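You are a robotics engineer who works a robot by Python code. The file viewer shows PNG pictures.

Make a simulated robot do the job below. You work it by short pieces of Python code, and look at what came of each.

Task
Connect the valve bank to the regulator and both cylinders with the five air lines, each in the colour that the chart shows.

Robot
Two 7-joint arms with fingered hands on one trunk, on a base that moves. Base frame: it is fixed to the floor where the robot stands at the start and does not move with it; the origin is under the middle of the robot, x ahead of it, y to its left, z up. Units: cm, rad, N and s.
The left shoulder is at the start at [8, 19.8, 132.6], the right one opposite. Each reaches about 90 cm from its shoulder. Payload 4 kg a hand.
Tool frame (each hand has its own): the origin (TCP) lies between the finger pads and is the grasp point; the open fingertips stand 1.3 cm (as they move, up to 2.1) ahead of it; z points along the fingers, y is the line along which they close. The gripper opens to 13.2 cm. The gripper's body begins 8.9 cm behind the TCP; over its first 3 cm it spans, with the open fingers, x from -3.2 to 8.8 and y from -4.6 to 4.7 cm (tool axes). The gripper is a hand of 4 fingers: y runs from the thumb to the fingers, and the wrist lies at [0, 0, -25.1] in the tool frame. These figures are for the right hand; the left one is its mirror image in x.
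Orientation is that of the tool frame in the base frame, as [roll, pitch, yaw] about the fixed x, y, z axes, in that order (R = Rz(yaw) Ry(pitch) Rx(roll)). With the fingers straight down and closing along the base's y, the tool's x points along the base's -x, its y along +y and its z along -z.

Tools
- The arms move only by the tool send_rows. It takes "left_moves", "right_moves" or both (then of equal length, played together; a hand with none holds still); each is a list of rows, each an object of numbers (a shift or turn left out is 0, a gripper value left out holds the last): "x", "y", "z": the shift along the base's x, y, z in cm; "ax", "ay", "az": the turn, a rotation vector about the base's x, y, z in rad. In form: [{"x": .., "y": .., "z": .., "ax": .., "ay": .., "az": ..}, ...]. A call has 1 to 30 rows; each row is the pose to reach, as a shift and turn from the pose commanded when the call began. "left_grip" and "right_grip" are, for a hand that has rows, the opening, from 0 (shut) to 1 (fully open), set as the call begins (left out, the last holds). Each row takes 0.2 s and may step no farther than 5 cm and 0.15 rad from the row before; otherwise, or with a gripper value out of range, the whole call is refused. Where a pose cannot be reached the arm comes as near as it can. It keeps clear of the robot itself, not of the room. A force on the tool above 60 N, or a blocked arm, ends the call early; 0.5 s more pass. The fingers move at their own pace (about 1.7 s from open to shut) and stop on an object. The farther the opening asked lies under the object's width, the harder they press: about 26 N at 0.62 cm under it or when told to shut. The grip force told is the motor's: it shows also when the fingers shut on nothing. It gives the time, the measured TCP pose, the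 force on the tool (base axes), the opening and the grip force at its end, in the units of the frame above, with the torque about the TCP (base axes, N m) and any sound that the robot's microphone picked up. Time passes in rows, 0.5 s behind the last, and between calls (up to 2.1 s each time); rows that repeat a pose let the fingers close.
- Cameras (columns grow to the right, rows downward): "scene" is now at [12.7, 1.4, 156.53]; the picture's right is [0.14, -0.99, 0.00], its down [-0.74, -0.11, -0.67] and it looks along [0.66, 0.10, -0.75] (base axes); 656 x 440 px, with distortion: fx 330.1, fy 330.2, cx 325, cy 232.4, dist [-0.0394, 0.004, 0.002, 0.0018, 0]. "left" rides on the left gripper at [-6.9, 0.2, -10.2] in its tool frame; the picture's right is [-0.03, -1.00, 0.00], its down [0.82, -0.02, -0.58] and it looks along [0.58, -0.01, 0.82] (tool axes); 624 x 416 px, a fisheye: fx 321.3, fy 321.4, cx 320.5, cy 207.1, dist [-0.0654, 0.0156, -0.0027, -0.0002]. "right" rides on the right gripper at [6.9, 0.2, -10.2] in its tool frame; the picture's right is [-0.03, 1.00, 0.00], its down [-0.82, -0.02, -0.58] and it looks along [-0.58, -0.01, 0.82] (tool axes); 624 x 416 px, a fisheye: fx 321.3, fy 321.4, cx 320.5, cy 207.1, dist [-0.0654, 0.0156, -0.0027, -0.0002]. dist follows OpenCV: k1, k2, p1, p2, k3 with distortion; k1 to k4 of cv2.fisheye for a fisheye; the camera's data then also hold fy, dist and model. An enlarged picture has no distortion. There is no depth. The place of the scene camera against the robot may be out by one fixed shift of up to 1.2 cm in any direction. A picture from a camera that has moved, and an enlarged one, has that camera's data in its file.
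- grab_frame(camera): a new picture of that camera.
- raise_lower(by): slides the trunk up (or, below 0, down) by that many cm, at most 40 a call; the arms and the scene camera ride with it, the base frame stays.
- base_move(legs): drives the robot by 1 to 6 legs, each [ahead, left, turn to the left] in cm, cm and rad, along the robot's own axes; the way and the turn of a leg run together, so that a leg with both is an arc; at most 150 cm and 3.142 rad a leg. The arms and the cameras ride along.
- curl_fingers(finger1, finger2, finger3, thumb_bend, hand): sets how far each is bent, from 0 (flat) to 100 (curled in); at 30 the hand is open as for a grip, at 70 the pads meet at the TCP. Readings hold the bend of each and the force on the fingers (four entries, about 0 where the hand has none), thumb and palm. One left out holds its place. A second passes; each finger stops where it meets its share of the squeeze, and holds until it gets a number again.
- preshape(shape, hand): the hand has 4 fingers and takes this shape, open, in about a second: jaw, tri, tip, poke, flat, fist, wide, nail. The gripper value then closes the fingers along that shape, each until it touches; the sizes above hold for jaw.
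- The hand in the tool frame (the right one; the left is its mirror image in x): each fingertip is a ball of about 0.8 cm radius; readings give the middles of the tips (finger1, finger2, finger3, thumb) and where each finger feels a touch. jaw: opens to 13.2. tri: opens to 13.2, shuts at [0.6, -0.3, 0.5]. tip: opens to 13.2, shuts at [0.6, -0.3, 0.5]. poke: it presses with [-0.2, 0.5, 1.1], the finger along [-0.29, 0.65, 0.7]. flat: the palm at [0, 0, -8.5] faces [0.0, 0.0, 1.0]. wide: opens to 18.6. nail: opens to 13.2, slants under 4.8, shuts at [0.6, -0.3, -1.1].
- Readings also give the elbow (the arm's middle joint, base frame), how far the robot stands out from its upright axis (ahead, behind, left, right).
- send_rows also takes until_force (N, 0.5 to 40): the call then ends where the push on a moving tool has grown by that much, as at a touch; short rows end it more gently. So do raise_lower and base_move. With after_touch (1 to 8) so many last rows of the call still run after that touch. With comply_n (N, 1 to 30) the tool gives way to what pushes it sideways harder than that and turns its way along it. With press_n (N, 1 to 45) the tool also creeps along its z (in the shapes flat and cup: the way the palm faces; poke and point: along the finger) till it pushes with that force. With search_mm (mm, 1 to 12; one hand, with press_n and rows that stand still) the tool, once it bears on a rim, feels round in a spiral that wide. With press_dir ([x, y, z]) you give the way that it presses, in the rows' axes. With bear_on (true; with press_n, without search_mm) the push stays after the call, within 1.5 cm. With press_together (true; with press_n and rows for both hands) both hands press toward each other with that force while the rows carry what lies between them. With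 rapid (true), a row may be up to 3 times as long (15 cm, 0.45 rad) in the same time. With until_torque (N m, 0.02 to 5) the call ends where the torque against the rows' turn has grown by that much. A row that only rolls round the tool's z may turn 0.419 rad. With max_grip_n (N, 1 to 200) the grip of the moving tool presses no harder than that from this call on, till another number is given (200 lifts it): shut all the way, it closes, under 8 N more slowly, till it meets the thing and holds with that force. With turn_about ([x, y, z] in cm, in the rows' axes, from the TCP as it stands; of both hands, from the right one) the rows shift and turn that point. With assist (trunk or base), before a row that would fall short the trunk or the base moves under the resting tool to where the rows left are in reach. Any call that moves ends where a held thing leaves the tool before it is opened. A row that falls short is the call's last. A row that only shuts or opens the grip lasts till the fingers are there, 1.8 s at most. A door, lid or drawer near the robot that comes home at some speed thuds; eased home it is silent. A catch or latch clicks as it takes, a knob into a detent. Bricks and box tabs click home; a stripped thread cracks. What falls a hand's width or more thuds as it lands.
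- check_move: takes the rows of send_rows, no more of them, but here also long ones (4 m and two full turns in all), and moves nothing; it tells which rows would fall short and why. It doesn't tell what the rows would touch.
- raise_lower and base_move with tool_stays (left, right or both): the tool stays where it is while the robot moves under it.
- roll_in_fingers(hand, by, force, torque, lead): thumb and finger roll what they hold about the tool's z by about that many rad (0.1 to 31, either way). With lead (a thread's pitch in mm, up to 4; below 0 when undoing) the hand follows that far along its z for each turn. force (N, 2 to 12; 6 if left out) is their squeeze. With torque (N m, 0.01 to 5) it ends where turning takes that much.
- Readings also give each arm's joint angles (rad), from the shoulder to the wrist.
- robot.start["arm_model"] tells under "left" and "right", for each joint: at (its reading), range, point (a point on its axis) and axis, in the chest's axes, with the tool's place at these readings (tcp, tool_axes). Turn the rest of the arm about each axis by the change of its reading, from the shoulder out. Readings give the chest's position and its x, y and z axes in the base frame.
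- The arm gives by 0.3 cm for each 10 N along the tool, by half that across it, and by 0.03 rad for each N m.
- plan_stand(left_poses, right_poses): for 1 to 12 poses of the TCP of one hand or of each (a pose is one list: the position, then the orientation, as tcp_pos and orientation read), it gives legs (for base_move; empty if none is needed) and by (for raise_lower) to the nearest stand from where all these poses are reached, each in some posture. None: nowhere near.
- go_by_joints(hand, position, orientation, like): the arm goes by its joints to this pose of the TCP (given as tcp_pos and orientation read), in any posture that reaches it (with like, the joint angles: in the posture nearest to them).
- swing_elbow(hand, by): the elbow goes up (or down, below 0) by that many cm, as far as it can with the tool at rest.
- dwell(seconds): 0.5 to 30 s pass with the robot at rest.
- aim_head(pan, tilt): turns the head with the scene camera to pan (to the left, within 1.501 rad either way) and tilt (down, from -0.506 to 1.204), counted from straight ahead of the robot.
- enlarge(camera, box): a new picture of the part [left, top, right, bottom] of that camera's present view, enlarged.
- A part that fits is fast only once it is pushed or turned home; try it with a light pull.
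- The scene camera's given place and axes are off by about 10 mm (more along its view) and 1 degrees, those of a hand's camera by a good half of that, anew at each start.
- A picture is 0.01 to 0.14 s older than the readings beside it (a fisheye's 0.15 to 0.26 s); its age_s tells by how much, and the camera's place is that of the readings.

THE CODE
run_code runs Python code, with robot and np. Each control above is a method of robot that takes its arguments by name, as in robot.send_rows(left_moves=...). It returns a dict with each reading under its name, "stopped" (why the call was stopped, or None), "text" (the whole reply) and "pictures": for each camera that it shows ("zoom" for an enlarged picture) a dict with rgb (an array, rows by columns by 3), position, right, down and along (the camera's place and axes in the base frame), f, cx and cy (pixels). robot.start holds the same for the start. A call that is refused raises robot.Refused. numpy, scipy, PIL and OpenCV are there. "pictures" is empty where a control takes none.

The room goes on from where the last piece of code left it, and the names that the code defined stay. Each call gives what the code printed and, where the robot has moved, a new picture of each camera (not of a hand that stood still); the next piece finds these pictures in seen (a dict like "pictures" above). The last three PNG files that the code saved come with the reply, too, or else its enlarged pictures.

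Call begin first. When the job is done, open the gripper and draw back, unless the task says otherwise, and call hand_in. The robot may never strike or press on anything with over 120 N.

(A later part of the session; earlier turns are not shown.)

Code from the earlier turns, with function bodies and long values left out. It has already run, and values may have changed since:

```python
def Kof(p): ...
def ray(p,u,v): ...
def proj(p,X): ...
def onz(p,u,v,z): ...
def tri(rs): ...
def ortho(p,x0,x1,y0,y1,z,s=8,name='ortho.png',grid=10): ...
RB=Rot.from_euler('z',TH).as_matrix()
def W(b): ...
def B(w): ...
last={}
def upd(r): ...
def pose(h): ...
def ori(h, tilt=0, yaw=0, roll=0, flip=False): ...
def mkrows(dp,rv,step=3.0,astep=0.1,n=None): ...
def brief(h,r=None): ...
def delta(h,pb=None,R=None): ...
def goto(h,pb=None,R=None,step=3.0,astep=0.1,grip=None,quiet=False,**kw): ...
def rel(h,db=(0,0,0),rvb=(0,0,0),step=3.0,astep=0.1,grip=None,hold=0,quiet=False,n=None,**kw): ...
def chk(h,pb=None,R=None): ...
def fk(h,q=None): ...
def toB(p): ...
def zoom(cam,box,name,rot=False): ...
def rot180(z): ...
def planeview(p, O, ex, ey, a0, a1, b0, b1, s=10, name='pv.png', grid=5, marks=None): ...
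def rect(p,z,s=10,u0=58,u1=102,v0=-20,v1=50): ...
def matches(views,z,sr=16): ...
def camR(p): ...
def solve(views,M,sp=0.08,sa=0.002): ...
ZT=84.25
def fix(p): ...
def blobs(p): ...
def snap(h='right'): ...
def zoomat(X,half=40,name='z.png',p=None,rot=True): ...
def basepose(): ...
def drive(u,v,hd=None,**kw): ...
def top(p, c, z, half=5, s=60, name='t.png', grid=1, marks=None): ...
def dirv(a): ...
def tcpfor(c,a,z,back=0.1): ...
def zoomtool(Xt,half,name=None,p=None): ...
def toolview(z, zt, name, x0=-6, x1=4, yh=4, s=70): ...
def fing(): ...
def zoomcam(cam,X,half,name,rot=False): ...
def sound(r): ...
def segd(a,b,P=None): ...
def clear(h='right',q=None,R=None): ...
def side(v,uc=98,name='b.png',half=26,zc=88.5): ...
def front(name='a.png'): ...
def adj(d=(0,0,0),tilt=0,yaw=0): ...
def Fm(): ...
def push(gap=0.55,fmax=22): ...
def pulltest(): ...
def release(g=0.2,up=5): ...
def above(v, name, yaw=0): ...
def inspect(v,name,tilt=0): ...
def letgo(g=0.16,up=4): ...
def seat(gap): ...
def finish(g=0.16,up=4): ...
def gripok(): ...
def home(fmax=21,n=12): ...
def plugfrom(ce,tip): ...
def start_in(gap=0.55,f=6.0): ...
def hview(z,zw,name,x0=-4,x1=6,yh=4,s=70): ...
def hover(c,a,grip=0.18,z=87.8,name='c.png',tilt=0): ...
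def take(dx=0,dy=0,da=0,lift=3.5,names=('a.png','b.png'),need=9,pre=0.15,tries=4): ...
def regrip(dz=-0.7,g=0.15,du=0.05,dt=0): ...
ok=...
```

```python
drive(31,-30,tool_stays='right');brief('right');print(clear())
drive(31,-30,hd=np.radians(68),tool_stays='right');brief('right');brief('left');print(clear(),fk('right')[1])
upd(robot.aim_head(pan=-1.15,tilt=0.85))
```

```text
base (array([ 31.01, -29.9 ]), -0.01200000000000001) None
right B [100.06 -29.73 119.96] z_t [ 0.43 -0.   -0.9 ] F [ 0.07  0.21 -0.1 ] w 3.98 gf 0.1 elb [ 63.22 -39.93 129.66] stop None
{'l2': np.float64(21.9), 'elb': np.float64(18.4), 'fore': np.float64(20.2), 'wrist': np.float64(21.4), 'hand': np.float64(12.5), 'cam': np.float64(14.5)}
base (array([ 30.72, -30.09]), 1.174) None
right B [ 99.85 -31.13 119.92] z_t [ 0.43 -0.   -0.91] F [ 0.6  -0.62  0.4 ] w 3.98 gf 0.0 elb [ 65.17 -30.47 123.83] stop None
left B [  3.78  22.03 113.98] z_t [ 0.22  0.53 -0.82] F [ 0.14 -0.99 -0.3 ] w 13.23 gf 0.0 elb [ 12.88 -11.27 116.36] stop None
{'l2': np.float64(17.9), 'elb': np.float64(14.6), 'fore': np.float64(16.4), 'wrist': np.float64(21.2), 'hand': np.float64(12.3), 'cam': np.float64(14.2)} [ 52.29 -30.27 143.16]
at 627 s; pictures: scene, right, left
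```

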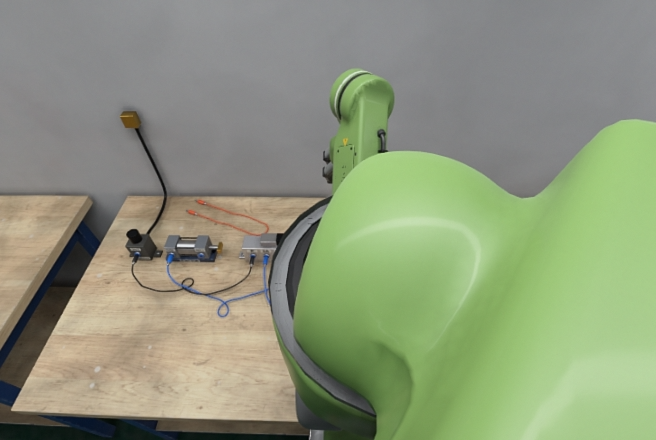

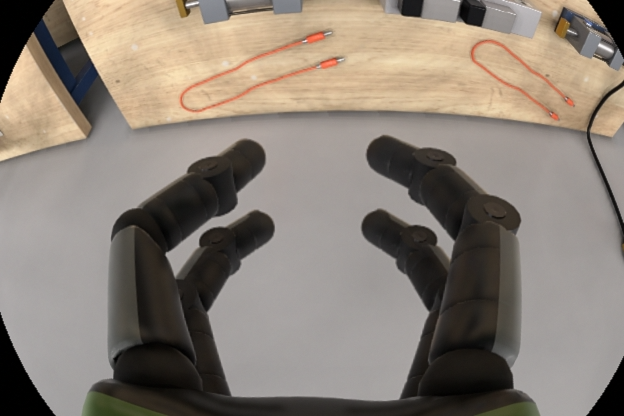

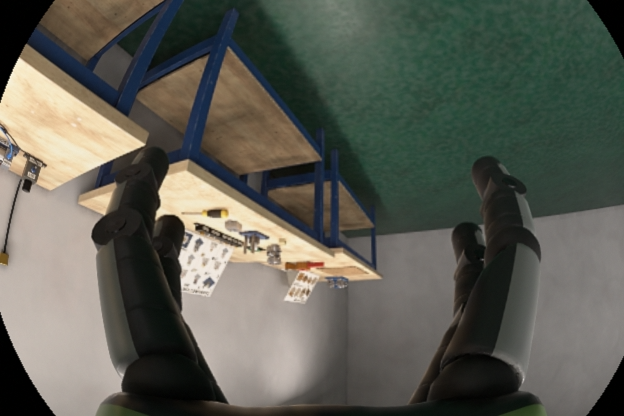

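```python
drive(34.2,-33,tool_stays='right');brief('right')
r=upd(robot.raise_lower(by=-6.5));brief('right');print(fk('right')[1],clear())
goto('right',[110,-33,108],ori('right',5,40),step=2,astep=0.1);print(clear())
goto('right',[114,-36,99],ori('right',0,108),step=2,astep=0.1,grip=0.22);print(clear(),last['right_joint angles'])
upd(robot.dwell(seconds=0.5))
p=snap();top(p,[114,-34],ZT+.6,half=12,s=30,name='a.png',grid=2)
z=zoomat([113,-32.5,ZT+.6],80,None,p);top(z,[113,-32.5],ZT+.6,half=5,s=60,name='b.png')
```

```text
base (array([ 34.17, -32.92]), 1.17) None
right B [ 99.65 -30.97 120.26] z_t [ 0.43 -0.01 -0.9 ] F [ 0.23 -0.88 -0.2 ] w 3.98 gf 0.1 elb [ 65.59 -32.52 123.27] stop None
right B [ 99.76 -31.13 113.73] z_t [ 0.43 -0.   -0.9 ] F [ 0.44 -0.24  0.2 ] w 3.98 gf 0.0 elb [ 65.75 -32.74 116.77] stop None
[ 55.72 -33.15 136.88] {'l2': np.float64(13.6), 'elb': np.float64(9.1), 'fore': np.float64(10.9), 'wrist': np.float64(15.2), 'hand': np.float64(8.3), 'cam': np.float64(8.1)}
right B [110.32 -33.21 107.87] z_t [ 0.06  0.06 -1.  ] F [-0.24 -1.15  0.4 ] w 3.98 gf 0.1 elb [ 78.92 -33.69 124.14] stop None
   ["right joints allow a turn about the tool's z of: [3.316, -2.967]"]
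{'l2': np.float64(8.4), 'elb': np.float64(7.8), 'fore': np.float64(10.2), 'wrist': np.float64(22.4), 'hand': np.float64(18.4), 'cam': np.float64(17.8)}
right B [113.66 -35.8   98.92] z_t [ 0.01  0.   -1.  ] F [-0.17 -0.23 -0.5 ] w 2.94 gf 0.1 elb [ 82.71 -34.24 123.77] stop None
   ["right joints allow a turn about the tool's z of: [4.189, -1.92]"]
{'l2': np.float64(6.4), 'elb': np.float64(5.7), 'fore': np.float64(8.5), 'wrist': np.float64(23.2), 'hand': np.float64(22.4), 'cam': np.float64(28.9)} [1.222, 0.627, 0.789, 0.3, 2.419, 2.115, -1.082]
at 637 s; pictures: scene, right, left, a.png, b.png
```

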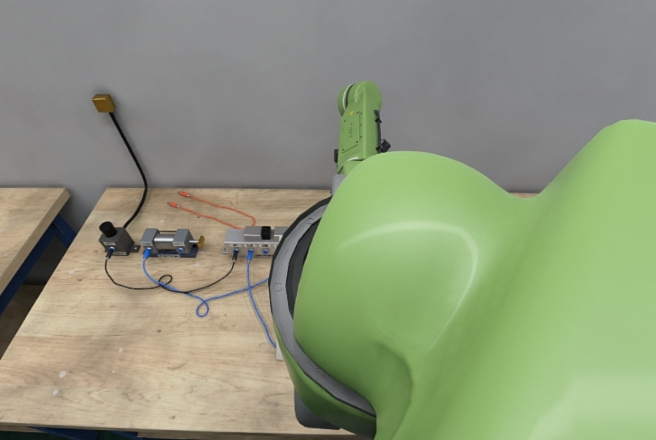

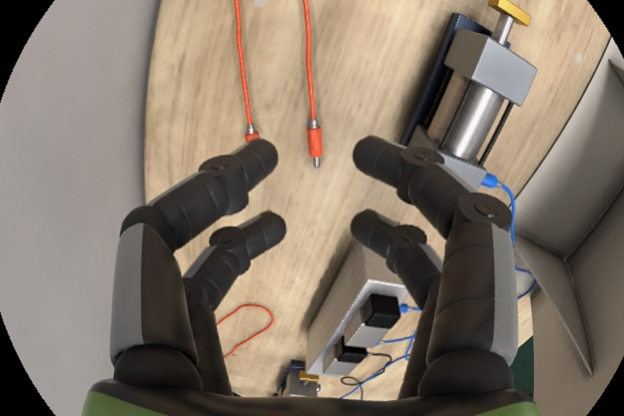

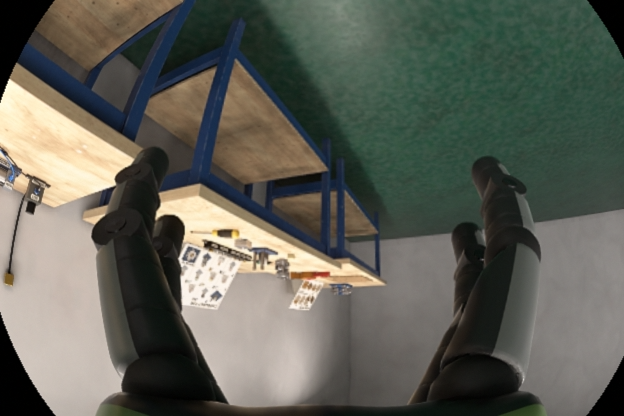

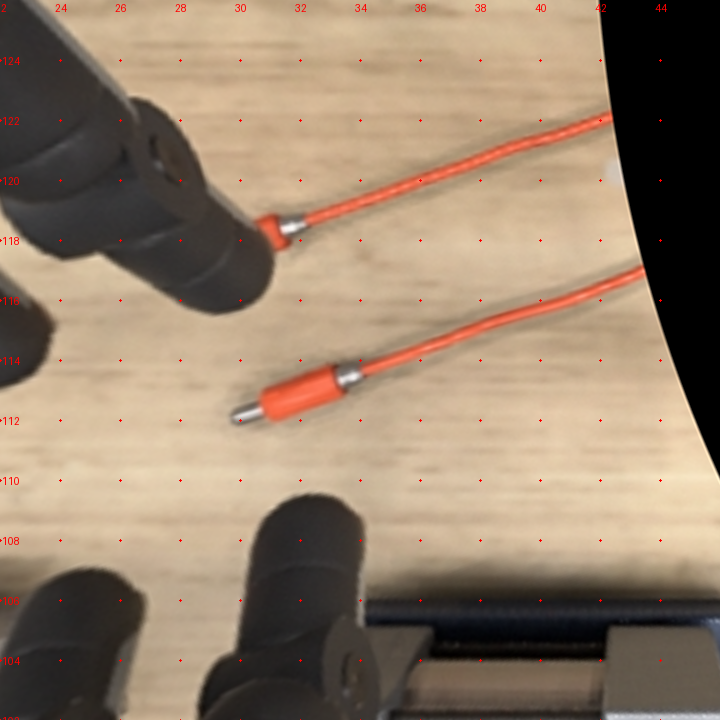

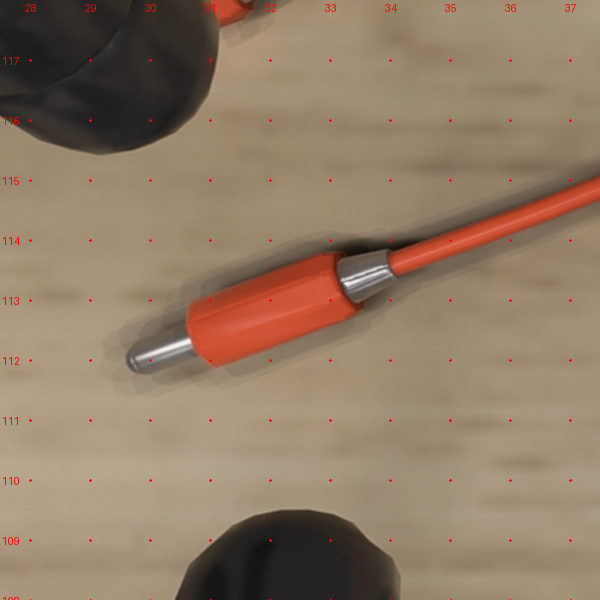

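```python
c,a=plugfrom([113.65,-34.0],[111.97,-29.62]);print(c,a)
def mn(): 
    d=clear();return min(d.values())
for zt in (96,93,90.5,88.5):
    goto('right',tcpfor(c,a,zt,0.2),ori('right',0,a),step=1.5,grip=0.18,quiet=True);print(zt,clear(),last['right_joint angles'][:4],last['chest position'][2])
    if mn()<4:
        r=upd(robot.swing_elbow(hand='right',by=4));print(' swung',clear())
    if mn()<2: break
hover(c,a)
print(clear())
```

```text
[112.9  -32.05] 110.98489783588228
96 {'l2': np.float64(5.1), 'elb': np.float64(4.0), 'fore': np.float64(6.7), 'wrist': np.float64(22.3), 'hand': np.float64(22.0), 'cam': np.float64(29.1)} [1.189, 0.618, 0.719, 0.325] 136.1
93 {'l2': np.float64(4.0), 'elb': np.float64(2.8), 'fore': np.float64(5.6), 'wrist': np.float64(22.3), 'hand': np.float64(22.3), 'cam': np.float64(29.8)} [1.189, 0.654, 0.606, 0.335] 136.1
 swung {'l2': np.float64(7.3), 'elb': np.float64(5.4), 'fore': np.float64(7.5), 'wrist': np.float64(22.4), 'hand': np.float64(22.4), 'cam': np.float64(29.8)}
90.5 {'l2': np.float64(5.9), 'elb': np.float64(3.9), 'fore': np.float64(6.1), 'wrist': np.float64(22.2), 'hand': np.float64(22.3), 'cam': np.float64(30.3)} [1.19, 0.695, 0.585, 0.173] 137.37
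 swung {'l2': np.float64(7.0), 'elb': np.float64(4.7), 'fore': np.float64(6.7), 'wrist': np.float64(22.1), 'hand': np.float64(22.2), 'cam': np.float64(30.2)}
88.5 {'l2': np.float64(5.7), 'elb': np.float64(3.5), 'fore': np.float64(5.6), 'wrist': np.float64(22.1), 'hand': np.float64(22.3), 'cam': np.float64(30.7)} [1.19, 0.74, 0.513, 0.129] 137.19
 swung {'l2': np.float64(7.3), 'elb': np.float64(4.8), 'fore': np.float64(6.7), 'wrist': np.float64(22.2), 'hand': np.float64(22.4), 'cam': np.float64(30.8)}
right B [113.56 -33.97  87.74] z_t [-0. -0. -1.] F [ 1.09  0.87 -0.3 ] w 2.38 gf 0.0 elb [ 84.65 -33.54 123.93] stop None
{'l2': np.float64(6.4), 'elb': np.float64(4.0), 'fore': np.float64(6.0), 'wrist': np.float64(22.2), 'hand': np.float64(22.5), 'cam': np.float64(31.1)}
at 644 s; pictures: scene, right, c.png
```

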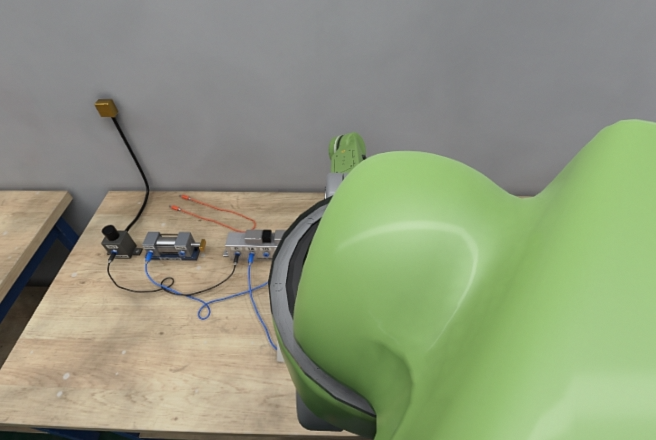

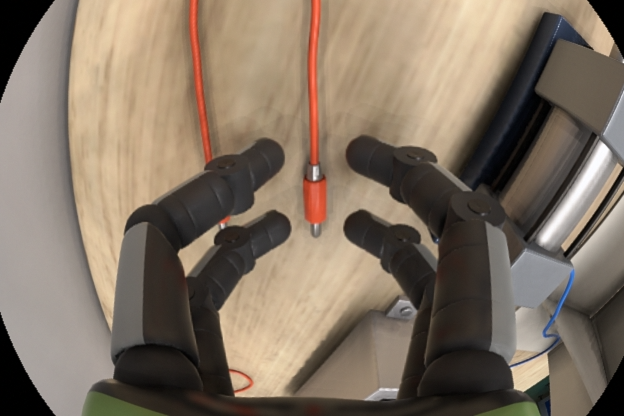

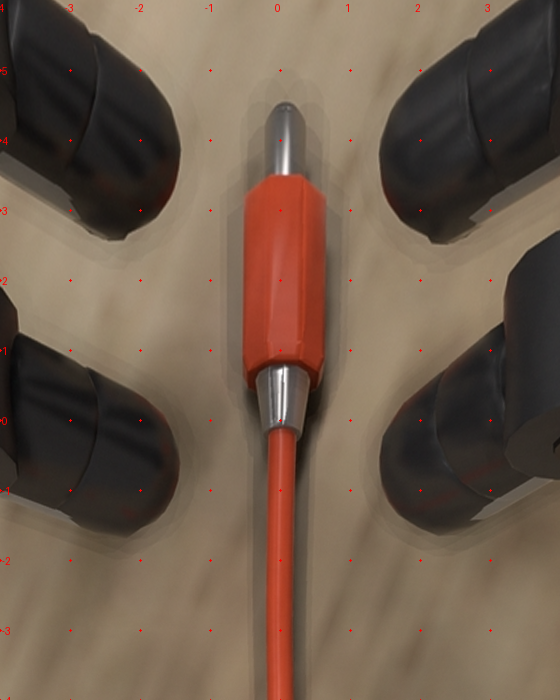

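```python
zz=take(dx=-0.05,dy=-0.05,lift=6);print(clear())
if zz is not None:
    goto('right',[113.5,-35,102],ori('right',0,111),step=1.5,quiet=True);print(clear())
    goto('right',[114,-37,116],ori('right',25,50),step=1.5,astep=0.08);print(clear());fing()
```

```text
touch [113.72 -33.93  85.39] True
pressed [-1.04  0.65  4.21]
gf 4.7 [-0.76  0.07  5.08]
ff [0.0, 6.2, 6.1, 0.0, 0.0, 0.1] tips [[1.78, 0.47, 0.53], [-1.74, 0.97, 0.36], [-1.8, -1.12, 0.47], [1.81, -0.37, 0.44]] bend [71.0, 69.0, 68.0, 70.0]
[None, [-1.79, 0.51, 0.61], [-1.78, -0.6, 0.76], None]
touch [113.63 -33.95  85.5 ] True
pressed [ 0.43 -0.44  2.59]
gf 8.1 [-0.76 -0.12  3.96]
ff [0.1, 16.6, 15.0, 0.0, 0.0, 0.0] tips [[1.77, 0.62, 0.55], [-1.81, 0.88, 0.24], [-1.77, -1.08, 0.43], [1.79, -0.17, 0.5]] bend [70.0, 70.0, 69.0, 70.0]
[None, [-1.82, 0.37, 0.48], [-1.9, -0.56, 0.67], None]
right B [113.42 -33.89  91.21] z_t [-0.  0. -1.] F [ 0.88 -1.19 -0.9 ] w 0.0 gf 19.1 elb [ 82.88 -33.49 120.13] stop None
ff [0.1, 0.0, 0.1, 0.0, 0.0, 0.0] tips [[1.82, 0.35, 0.48], [-1.8, 0.42, 0.24], [-1.76, -0.52, 0.17], [1.78, -0.14, 0.38]] bend [71.0, 72.0, 72.0, 70.0]
{'l2': np.float64(3.1), 'elb': np.float64(1.7), 'fore': np.float64(4.6), 'wrist': np.float64(22.1), 'hand': np.float64(22.1), 'cam': np.float64(30.0)}
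{'l2': np.float64(7.4), 'elb': np.float64(7.2), 'fore': np.float64(10.2), 'wrist': np.float64(24.2), 'hand': np.float64(22.5), 'cam': np.float64(29.5)}
right B [113.94 -36.8  116.28] z_t [ 0.28  0.32 -0.91] F [-0.45  0.34 -0.1 ] w 0.0 gf 26.0 elb [ 80.71 -38.63 124.18] stop None
   ["right joints allow a turn about the tool's z of: [3.491, -2.793]"]
{'l2': np.float64(7.5), 'elb': np.float64(8.0), 'fore': np.float64(12.9), 'wrist': np.float64(27.4), 'hand': np.float64(23.6), 'cam': np.float64(23.3)}
ff [0.0, 0.0, 0.0, 0.0, 0.1, 0.0] tips [[1.8, 0.49, 0.49], [-1.79, 0.55, 0.13], [-1.76, -0.52, 0.17], [1.77, -0.05, 0.37]] bend [71.0, 72.0, 72.0, 70.0]
at 664 s; pictures: scene, right, a.png, b.png
```

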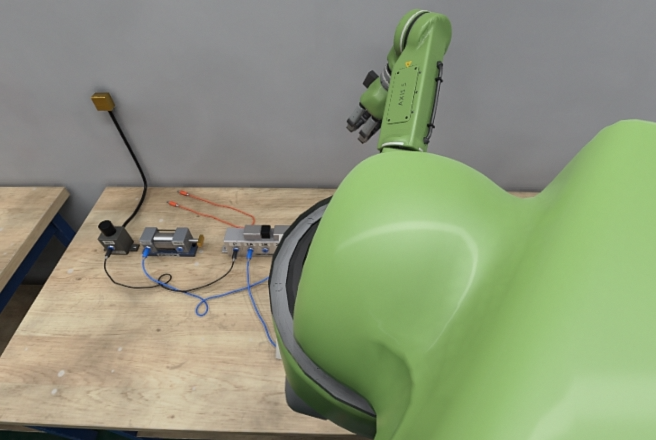

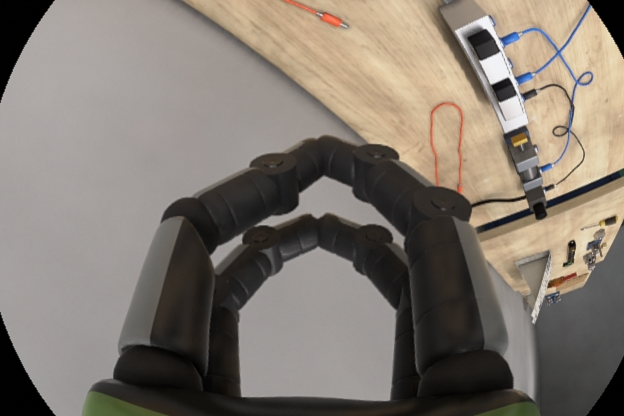

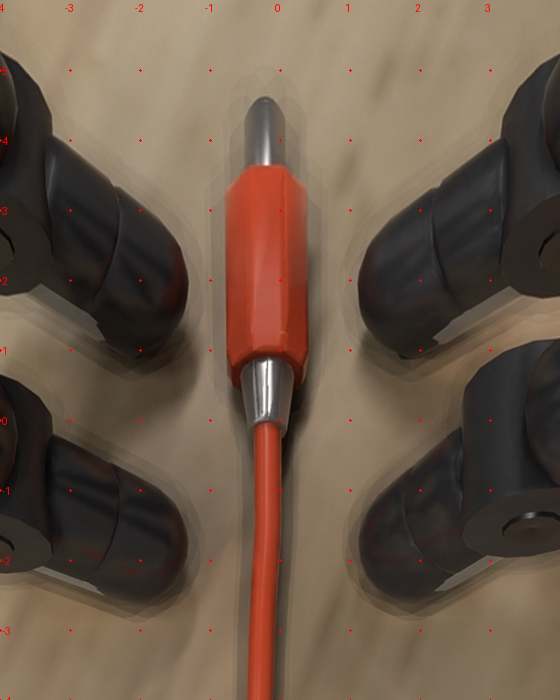

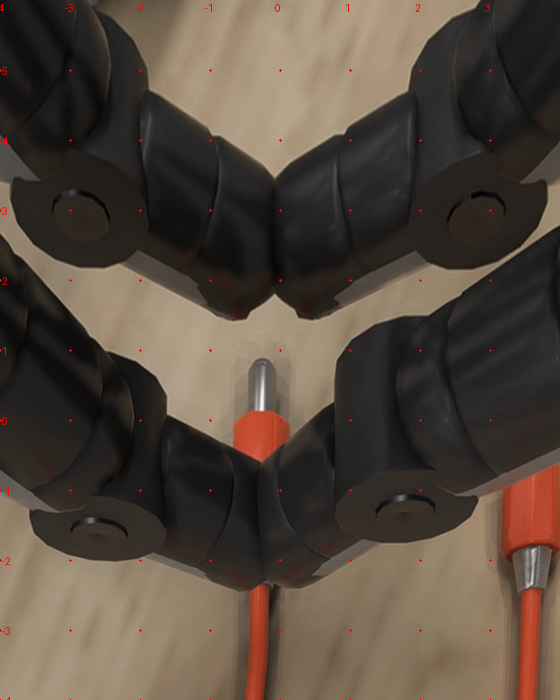

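```python
goto('right',[113.6,-35,103],ori('right',0,111),step=2,astep=0.1,grip=0.18,quiet=True);print(clear())
def sink(pb,R,step=2.5,low=4.0):
    while True:
        t=B(pose('right')[0]);d=np.array(pb)-t;n=np.linalg.norm(d)
        goto('right',t+d*min(1,step/n),R,step=1.3,quiet=True)
        if mn()<low:
            upd(robot.swing_elbow(hand='right',by=4))
        print(B(pose('right')[0]),mn())
        if n<=step or mn()<1.5 or last['stopped']: break
sink([113.6,-34.5,92],ori('right',0,111))
upd(robot.dwell(seconds=0.5))
p=snap();z=zoomat([113,-32.5,ZT+.6],90,None,p);top(z,[113,-32.5],ZT+.6,half=5,s=60,name='b.png')
```

```text
{'l2': np.float64(7.5), 'elb': np.float64(7.3), 'fore': np.float64(10.4), 'wrist': np.float64(24.3), 'hand': np.float64(22.3), 'cam': np.float64(29.4)}
[113.74 -35.01 100.36] 5.8
[113.64 -34.57  97.9 ] 4.3
[113.48 -34.59  95.34] 5.9
[113.6  -34.59  92.66] 4.9
[113.68 -34.5   92.32] 4.3
at 674 s; pictures: scene, right, b.png
```

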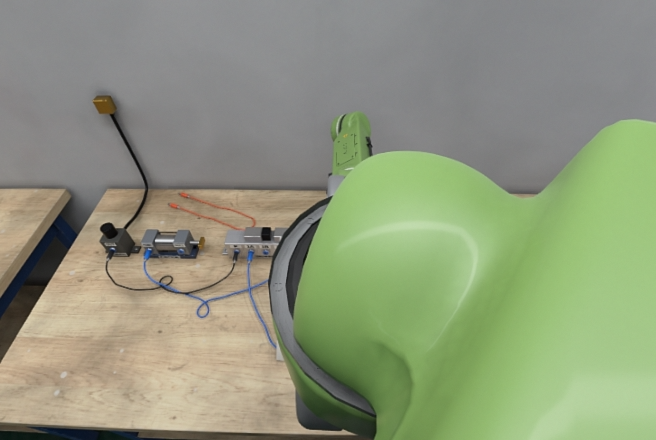

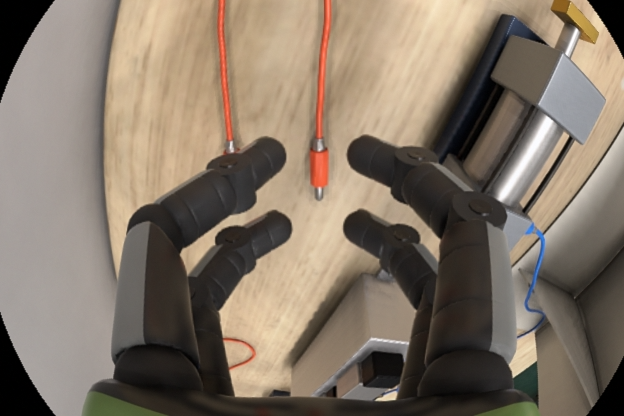

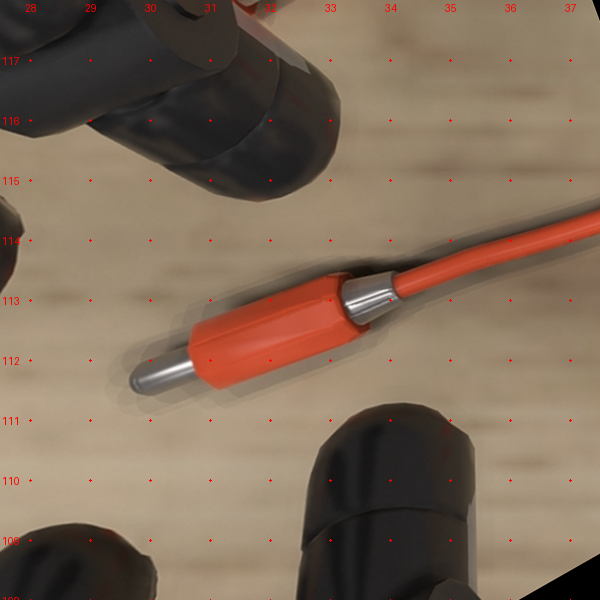

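```python
def take(dx=0,dy=0,da=0,lift=3.0,names=('a.png','b.png'),gmax=7,pre=0.2):
    t,R=pose('right');Rb=RB.T@R
    d=-Rb[:,0]*dx+Rb[:,1]*dy;d[2]=86.6-t[2]
    rel('right',d,(0,0,np.radians(da)),quiet=True,step=1)
    r=upd(robot.send_rows(right_moves=mkrows(np.array([0,0,-1.7]),np.zeros(3),n=9),until_force=4));print('touch',B(last['right_tcp_pos']),bool(r['stopped']),mn())
    zz=zoomtool([-0.5,0,0.6],110);hview(zz,ZT+0.6,names[0])
    if pre: rel('right',(0,0,-pre),hold=2,quiet=True);print('pressed',Fm())
    rel('right',grip=0,hold=9,quiet=True,max_grip_n=gmax);print('gf',last['right_gripper_force'],Fm());fing();print(last.get('right_touch'))
    rel('right',(0,0,lift),step=0.6,quiet=True);upd(robot.dwell(seconds=2));brief('right');fing();print(last.get('right_touch'),mn())
    zz=zoomtool([-0.5,0,0.6],110);hview(zz,zz['tcp'][2]-0.9,names[1])
    return min(last['right_finger forces'][1:3])>2
c,a=plugfrom([113.3,-34.1],[111.6,-29.68]);print(c,a)
sink(tcpfor(c,a,88.5,0.2),ori('right',0,a))
hover(c,a);print(mn())
if mn()<4: upd(robot.swing_elbow(hand='right',by=4))
ok=take();print(ok)
```

```text
[112.53 -32.11] 111.03751102542185
[113.42 -34.1   89.88] 3.2
[113.27 -34.02  88.38] 2.9
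right B [113.26 -34.04  87.77] z_t [ 0.  0. -1.] F [-0.    0.71  0.2 ] w 2.21 gf 0.1 elb [ 83.93 -33.56 122.15] stop None
2.8
touch [113.23 -34.06  85.43] True 0.5
pressed [0.13 0.79 4.55]
gf 5.3 [-0.2   0.34  5.82]
ff [5.5, 5.0, 5.1, 0.0, 0.1, 0.1] tips [[1.81, 0.73, 0.72], [-1.75, 1.2, 0.46], [-1.76, -0.95, 0.5], [1.84, -0.3, 0.71]] bend [70.0, 68.0, 69.0, 70.0]
[[1.87, 0.54, 1.24], [-1.81, 0.54, 0.71], [-1.81, -0.43, 0.82], None]
right B [113.15 -33.82  88.16] z_t [-0.  0. -1.] F [-0.27  0.47 -0.1 ] w 0.0 gf 6.9 elb [ 83.15 -33.34 119.64] stop None
ff [0.1, 4.7, 5.0, 0.0, 0.0, 0.0] tips [[1.81, 0.73, 0.72], [-1.83, 0.92, 0.34], [-1.8, -0.68, 0.46], [1.84, -0.3, 0.71]] bend [70.0, 70.0, 71.0, 70.0]
[None, [-2.0, 0.58, 1.24], [-1.89, -0.4, 1.23], None] 0.7
True
at 688 s; pictures: scene, right, c.png, a.png, b.png
```

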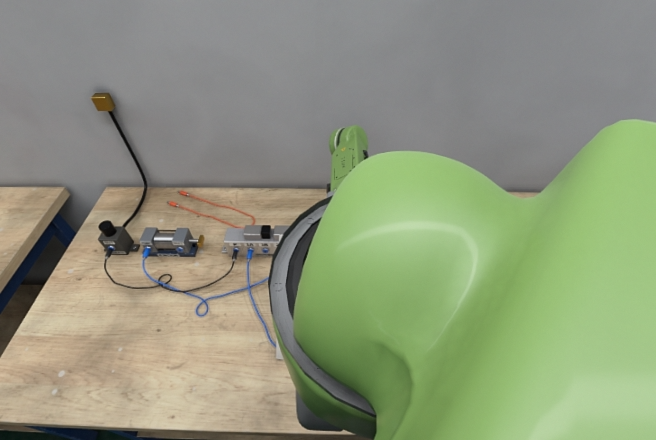

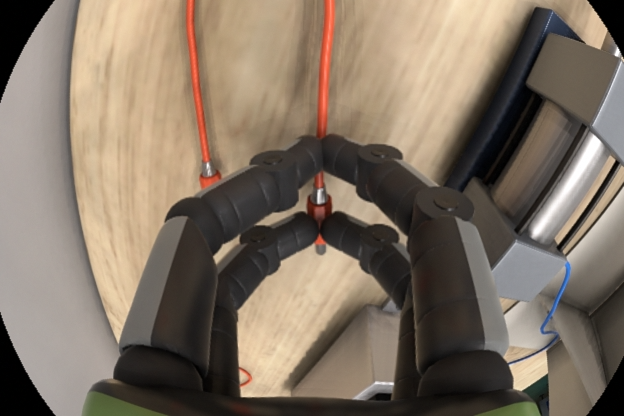

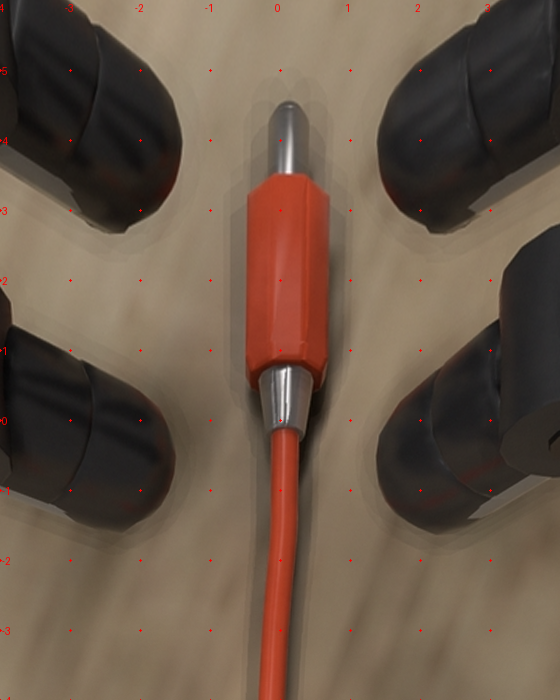

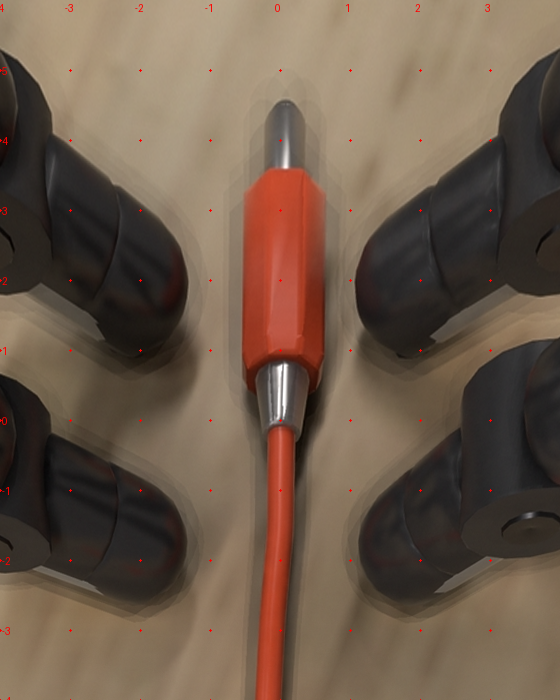

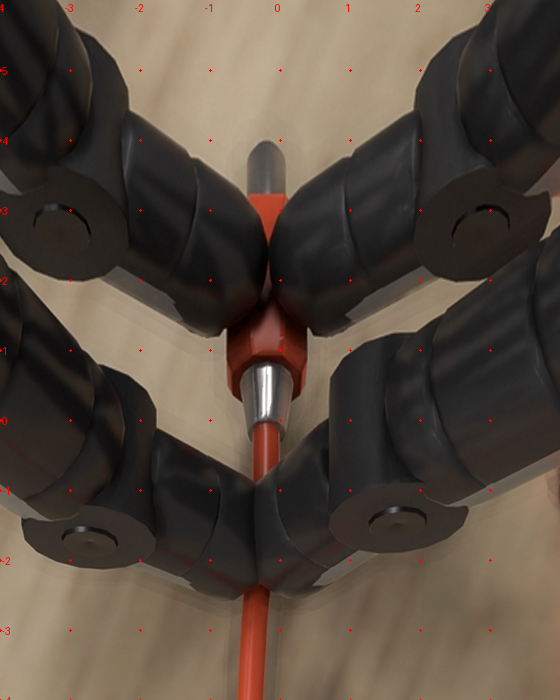

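```python
upd(robot.swing_elbow(hand='right',by=5));print(clear())
goto('right',[113,-31,89.5],ori('right',0,108),step=1,quiet=True);print(mn())
upd(robot.swing_elbow(hand='right',by=5));print(clear())
drive(34.2,-17);brief('right');fing();print(clear())
upd(robot.dwell(seconds=0.5))
p=snap();top(p,[114,-14],ZT+.6,half=12,s=30,name='a.png',grid=2)
```

```text
{'l2': np.float64(5.3), 'elb': np.float64(2.9), 'fore': np.float64(5.1), 'wrist': np.float64(21.8), 'hand': np.float64(22.1), 'cam': np.float64(30.6)}
1.8
{'l2': np.float64(6.6), 'elb': np.float64(3.9), 'fore': np.float64(5.8), 'wrist': np.float64(21.4), 'hand': np.float64(21.6), 'cam': np.float64(29.6)}
base (array([ 34.54, -16.92]), 1.175) None
right B [113.17 -14.59  89.53] z_t [ 0.  0. -1.] F [ 0.04  0.41 -0.5 ] w 0.0 gf 6.5 elb [ 83.31 -15.83 123.77] stop None
ff [0.0, 4.7, 4.7, 0.0, 0.0, 0.1] tips [[1.79, 0.69, 0.55], [-1.83, 0.92, 0.34], [-1.8, -0.68, 0.46], [1.84, -0.3, 0.71]] bend [70.0, 70.0, 71.0, 70.0]
{'l2': np.float64(7.5), 'elb': np.float64(4.1), 'fore': np.float64(5.9), 'wrist': np.float64(20.6), 'hand': np.float64(20.7), 'cam': np.float64(27.4)}
at 694 s; pictures: scene, right, left, a.png
```

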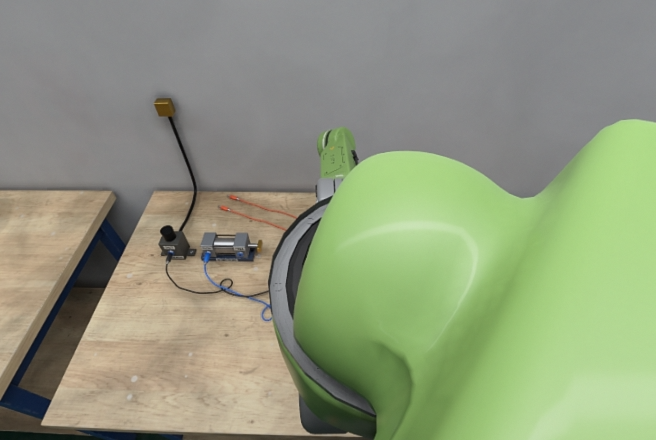

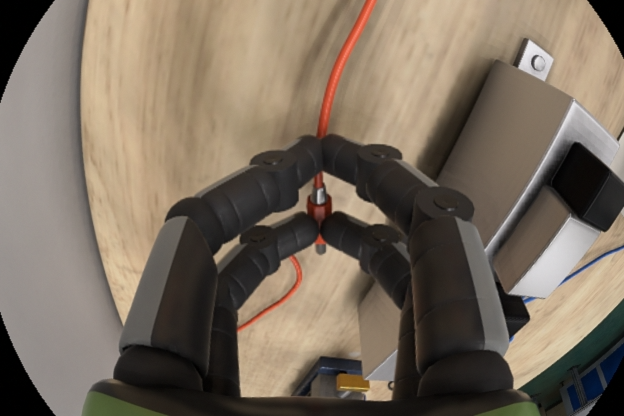

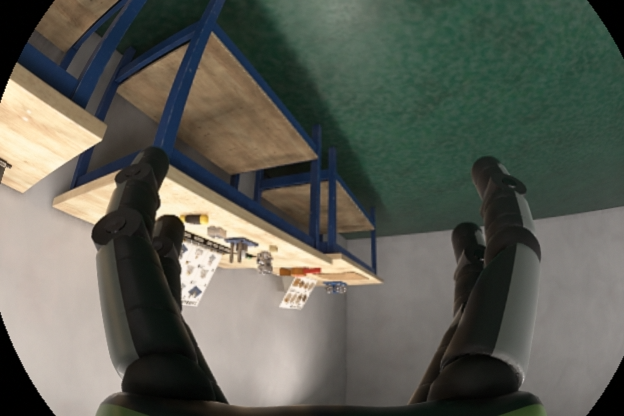

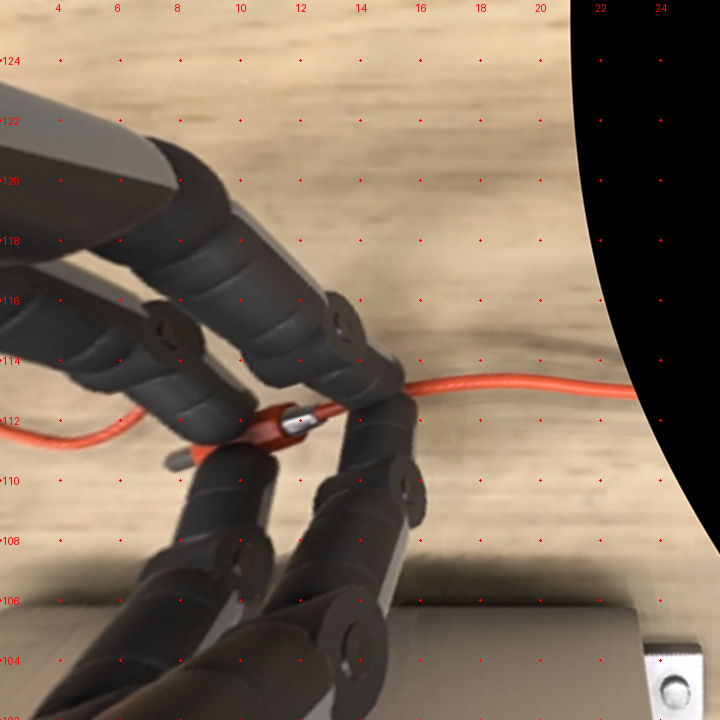

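```python
drive(34.3,-2,tool_stays='right');brief('right');print(clear())
goto('right',[114,-15,87.6],ori('right',0,92),step=1,quiet=True);print(mn())
r=upd(robot.send_rows(right_moves=mkrows(np.array([0,0,-2.2]),np.zeros(3),n=10),until_force=3));print('touch',B(last['right_tcp_pos']),bool(r['stopped']))
rel('right',grip=0.2,hold=5,quiet=True)
rel('right',(0,0,4),step=1.5)
r=upd(robot.preshape(shape='nail',hand='right'))
rel('right',grip=0.17,hold=9,quiet=True);fing();print(last['right_gripper_width'])
p=snap();z=zoomat([114,-13,ZT+.6],100,None,p);top(z,[114,-13],ZT+.6,half=5,s=60,name='b.png')
```

```text
base (array([33.96, -1.74]), 1.179) None
right B [113.05 -14.83  89.5 ] z_t [ 0.  0. -1.] F [-0.13 -0.52  0.  ] w 0.0 gf 7.1 elb [ 84.39  -8.54 124.53] stop None
{'l2': np.float64(11.6), 'elb': np.float64(7.7), 'fore': np.float64(9.5), 'wrist': np.float64(20.5), 'hand': np.float64(20.7), 'cam': np.float64(27.5)}
7.6
touch [113.93 -14.93  86.31] False
right B [113.88 -14.91  90.34] z_t [ 0.  0. -1.] F [-0.45  0.34 -0.7 ] w 2.6 gf 0.0 elb [ 84.23  -8.63 121.92] stop None
   ["right joints allow a turn about the tool's z of: [3.84, -2.269]"]
ff [0.0, 0.1, 0.0, 0.1, 0.0, 0.1] tips [[1.72, 1.97, -1.08], [-1.79, 1.88, -1.08], [-1.76, -1.87, -1.07], [1.79, -1.95, -1.08]] bend [69.0, 69.0, 69.0, 53.0]
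2.21
at 709 s; pictures: scene, right, left, b.png
```

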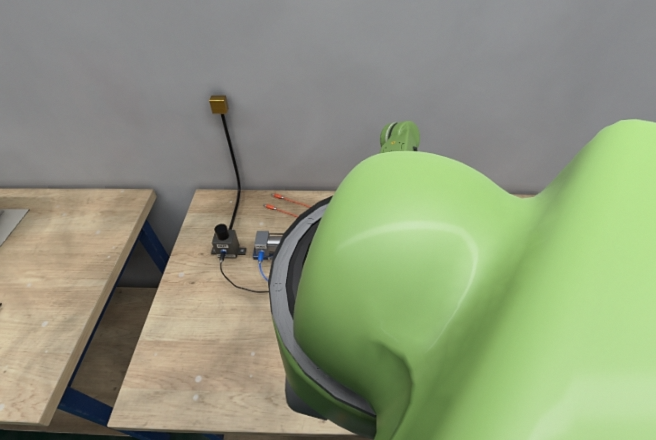

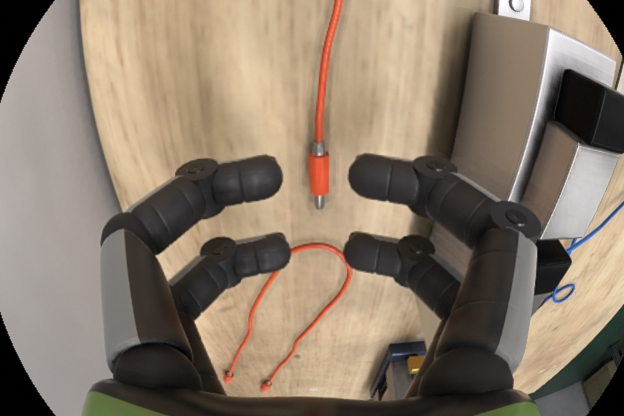

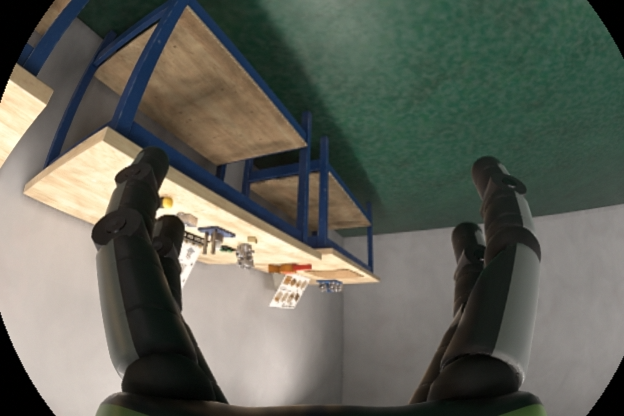

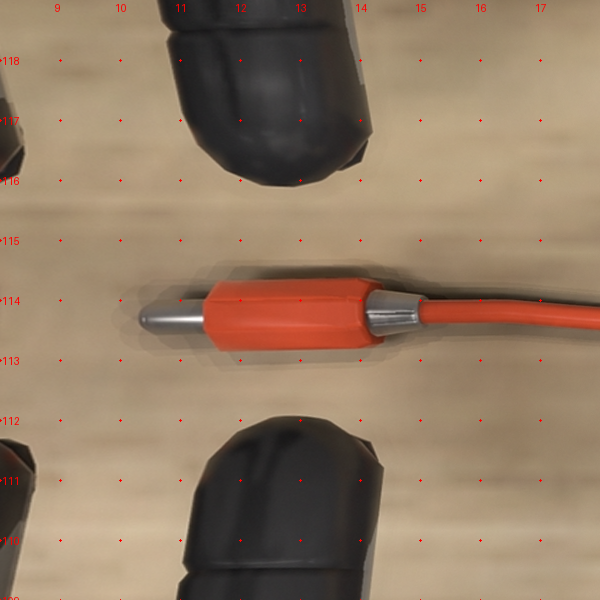

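```python
def nailtake(c,a,gmax=6,names=('a.png','b.png'),lift=3.2,tilt=0):
    goto('right',tcpfor(c,a,86.0,0.15),ori('right',tilt,a),step=1.5,quiet=True)
    r=upd(robot.send_rows(right_moves=mkrows(np.array([0,0,-2.8]),np.zeros(3),n=12),until_force=3));print('touch',B(last['right_tcp_pos']),bool(r['stopped']),mn())
    zz=zoomtool([-0.5,0,-0.8],120);hview(zz,ZT+0.6,names[0])
    r=rel('right',hold=2,press_n=3,quiet=True);print('pressed',B(last['right_tcp_pos']),Fm())
    r=rel('right',grip=0,hold=10,max_grip_n=gmax,press_n=3,quiet=True);print('gf',last['right_gripper_force'],B(last['right_tcp_pos']),Fm());fing();print(last.get('right_touch'))
    rel('right',(0,0,lift),step=0.8,quiet=True);upd(robot.dwell(seconds=2));brief('right');fing();print(last.get('right_touch'),mn())
    zz=zoomtool([-0.5,0,-0.8],120);hview(zz,zz['tcp'][2]+0.8,names[1])
    return min(last['right_finger forces'][1:3])>2
c,a=plugfrom([113.82,-15.0],[113.68,-10.32]);print(c,a)
print(nailtake(c,a))
```

```text
[113.76 -12.92] 91.71346531736565
touch [113.68 -14.74  85.86] False 6.9
pressed [113.5  -14.71  85.52] [-0.09 -0.    0.06]
gf 6.3 [113.36 -14.69  85.24] [ 0.17 -0.19  0.06]
ff [0.1, 0.1, 0.2, 0.1, 0.0, 0.1] tips [[1.76, 0.5, -1.09], [-1.86, 0.51, -0.99], [-1.76, -0.6, -1.04], [1.81, -0.7, -1.12]] bend [76.0, 75.0, 75.0, 86.0]
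[None, [-1.94, 0.53, 1.19], [-1.87, -0.37, 1.13], None]
right B [113.44 -14.78  88.4 ] z_t [ 0.  0. -1.] F [-0.38 -0.16  0.6 ] w 0.0 gf 5.8 elb [ 83.75  -8.3  119.56] stop None
ff [0.1, 0.0, 0.1, 0.1, 0.1, 0.1] tips [[1.76, 0.5, -1.09], [-1.86, 0.51, -0.99], [-1.76, -0.6, -1.04], [1.81, -0.7, -1.12]] bend [76.0, 75.0, 75.0, 86.0]
[None, [-1.94, 0.53, 1.19], [-1.87, -0.37, 1.13], None] 5.8
False
at 717 s; pictures: scene, right, a.png, b.png
```

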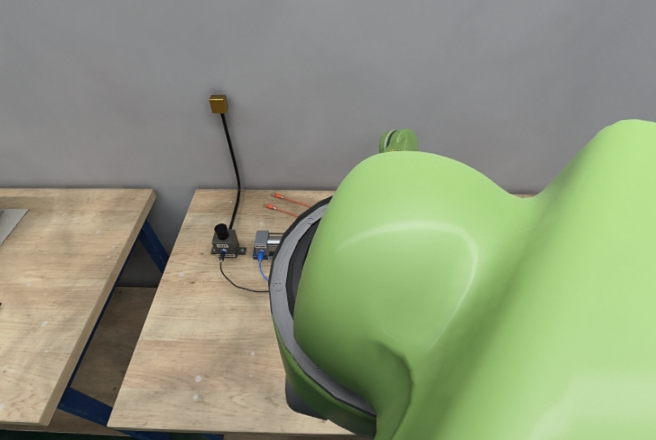

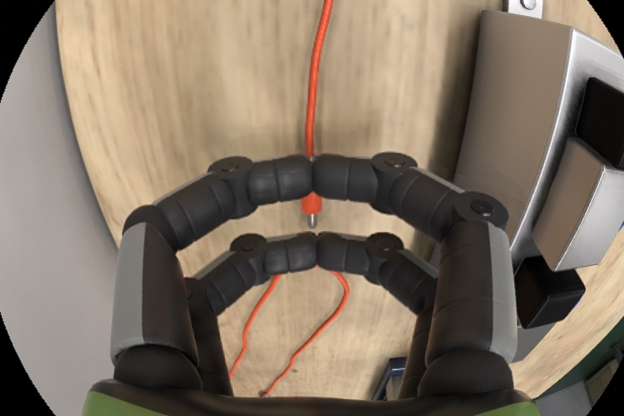

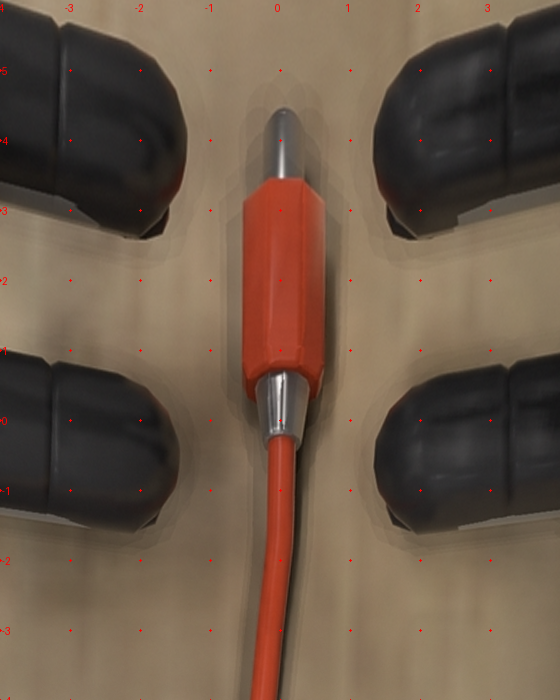

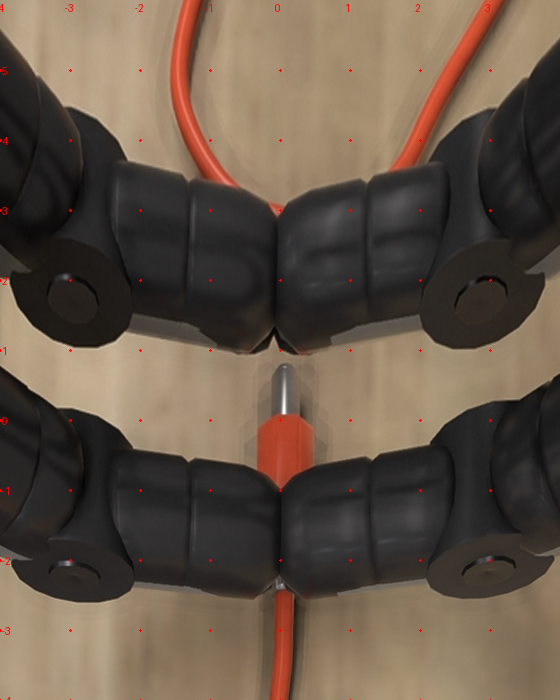

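```python
def upd(r):
    for k in ('right_touch','right_mean force','left_mean force'): last.pop(k,None)
    for k,v in r.items():
        if k not in('text','pictures'): last[k]=v
    return r
rel('right',(0,0,10),grip=0.17,step=2,quiet=True)
drive(34.3,1,tool_stays='right')
r=upd(robot.raise_lower(by=-9));brief('right');print(clear(),fk('right')[1])
chk('right',tcpfor(c,a,83.2,0.15),ori('right',0,a))
print(last['right_gripper_width'])
print(nailtake(c,a))
```

```text
base (array([34.52,  1.03]), 1.175) None
right B [113.42 -14.61  89.51] z_t [ 0.  0. -1.] F [-0.49 -0.07  0.8 ] w 2.15 gf 0.1 elb [ 83.58  -7.02 111.62] stop None
{'l2': np.float64(6.7), 'elb': np.float64(5.4), 'fore': np.float64(7.7), 'wrist': np.float64(21.0), 'hand': np.float64(21.2), 'cam': np.float64(25.9)} [ 55.95   0.8  127.3 ]
every row is in reach
right fingertips at the last pose, as now bent (base frame): [[108.3, -32.8, 84.0], [108.7, -29.2, 84.2], [112.5, -29.7, 84.2], [112.1, -33.2, 84.0]]
2.15
touch [113.81 -14.97  83.68] True 5.4
pressed [113.86 -15.12  83.68] [ 0.04 -0.    2.19]
gf 6.1 [113.86 -15.11  83.73] [-0.15  0.09  3.09]
ff [1.5, 5.3, 5.4, 0.0, 1.2, 0.1] tips [[1.81, 0.61, -0.98], [-1.89, 1.08, -1.11], [-1.73, -1.22, -1.08], [1.85, -0.82, -1.02]] bend [75.0, 73.0, 73.0, 61.0]
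[[1.76, 0.52, -0.32], [-1.84, 0.58, -1.13], [-1.81, -0.55, -1.2], [1.94, -0.72, -0.31]]
right B [113.88 -14.98  86.91] z_t [ 0.  0. -1.] F [ 0.3   0.04 -0.6 ] w 0.15 gf 6.0 elb [ 84.04  -7.09 111.49] stop None
ff [0.0, 5.0, 5.4, 0.0, 0.0, 0.1] tips [[1.81, 0.61, -0.98], [-1.89, 1.08, -1.11], [-1.73, -1.22, -1.08], [1.85, -0.82, -1.02]] bend [75.0, 73.0, 73.0, 61.0]
[None, [-1.92, 0.6, -1.08], [-1.74, -0.61, -1.01], None] 5.4
True
at 732 s; pictures: scene, right, left, a.png, b.png
```

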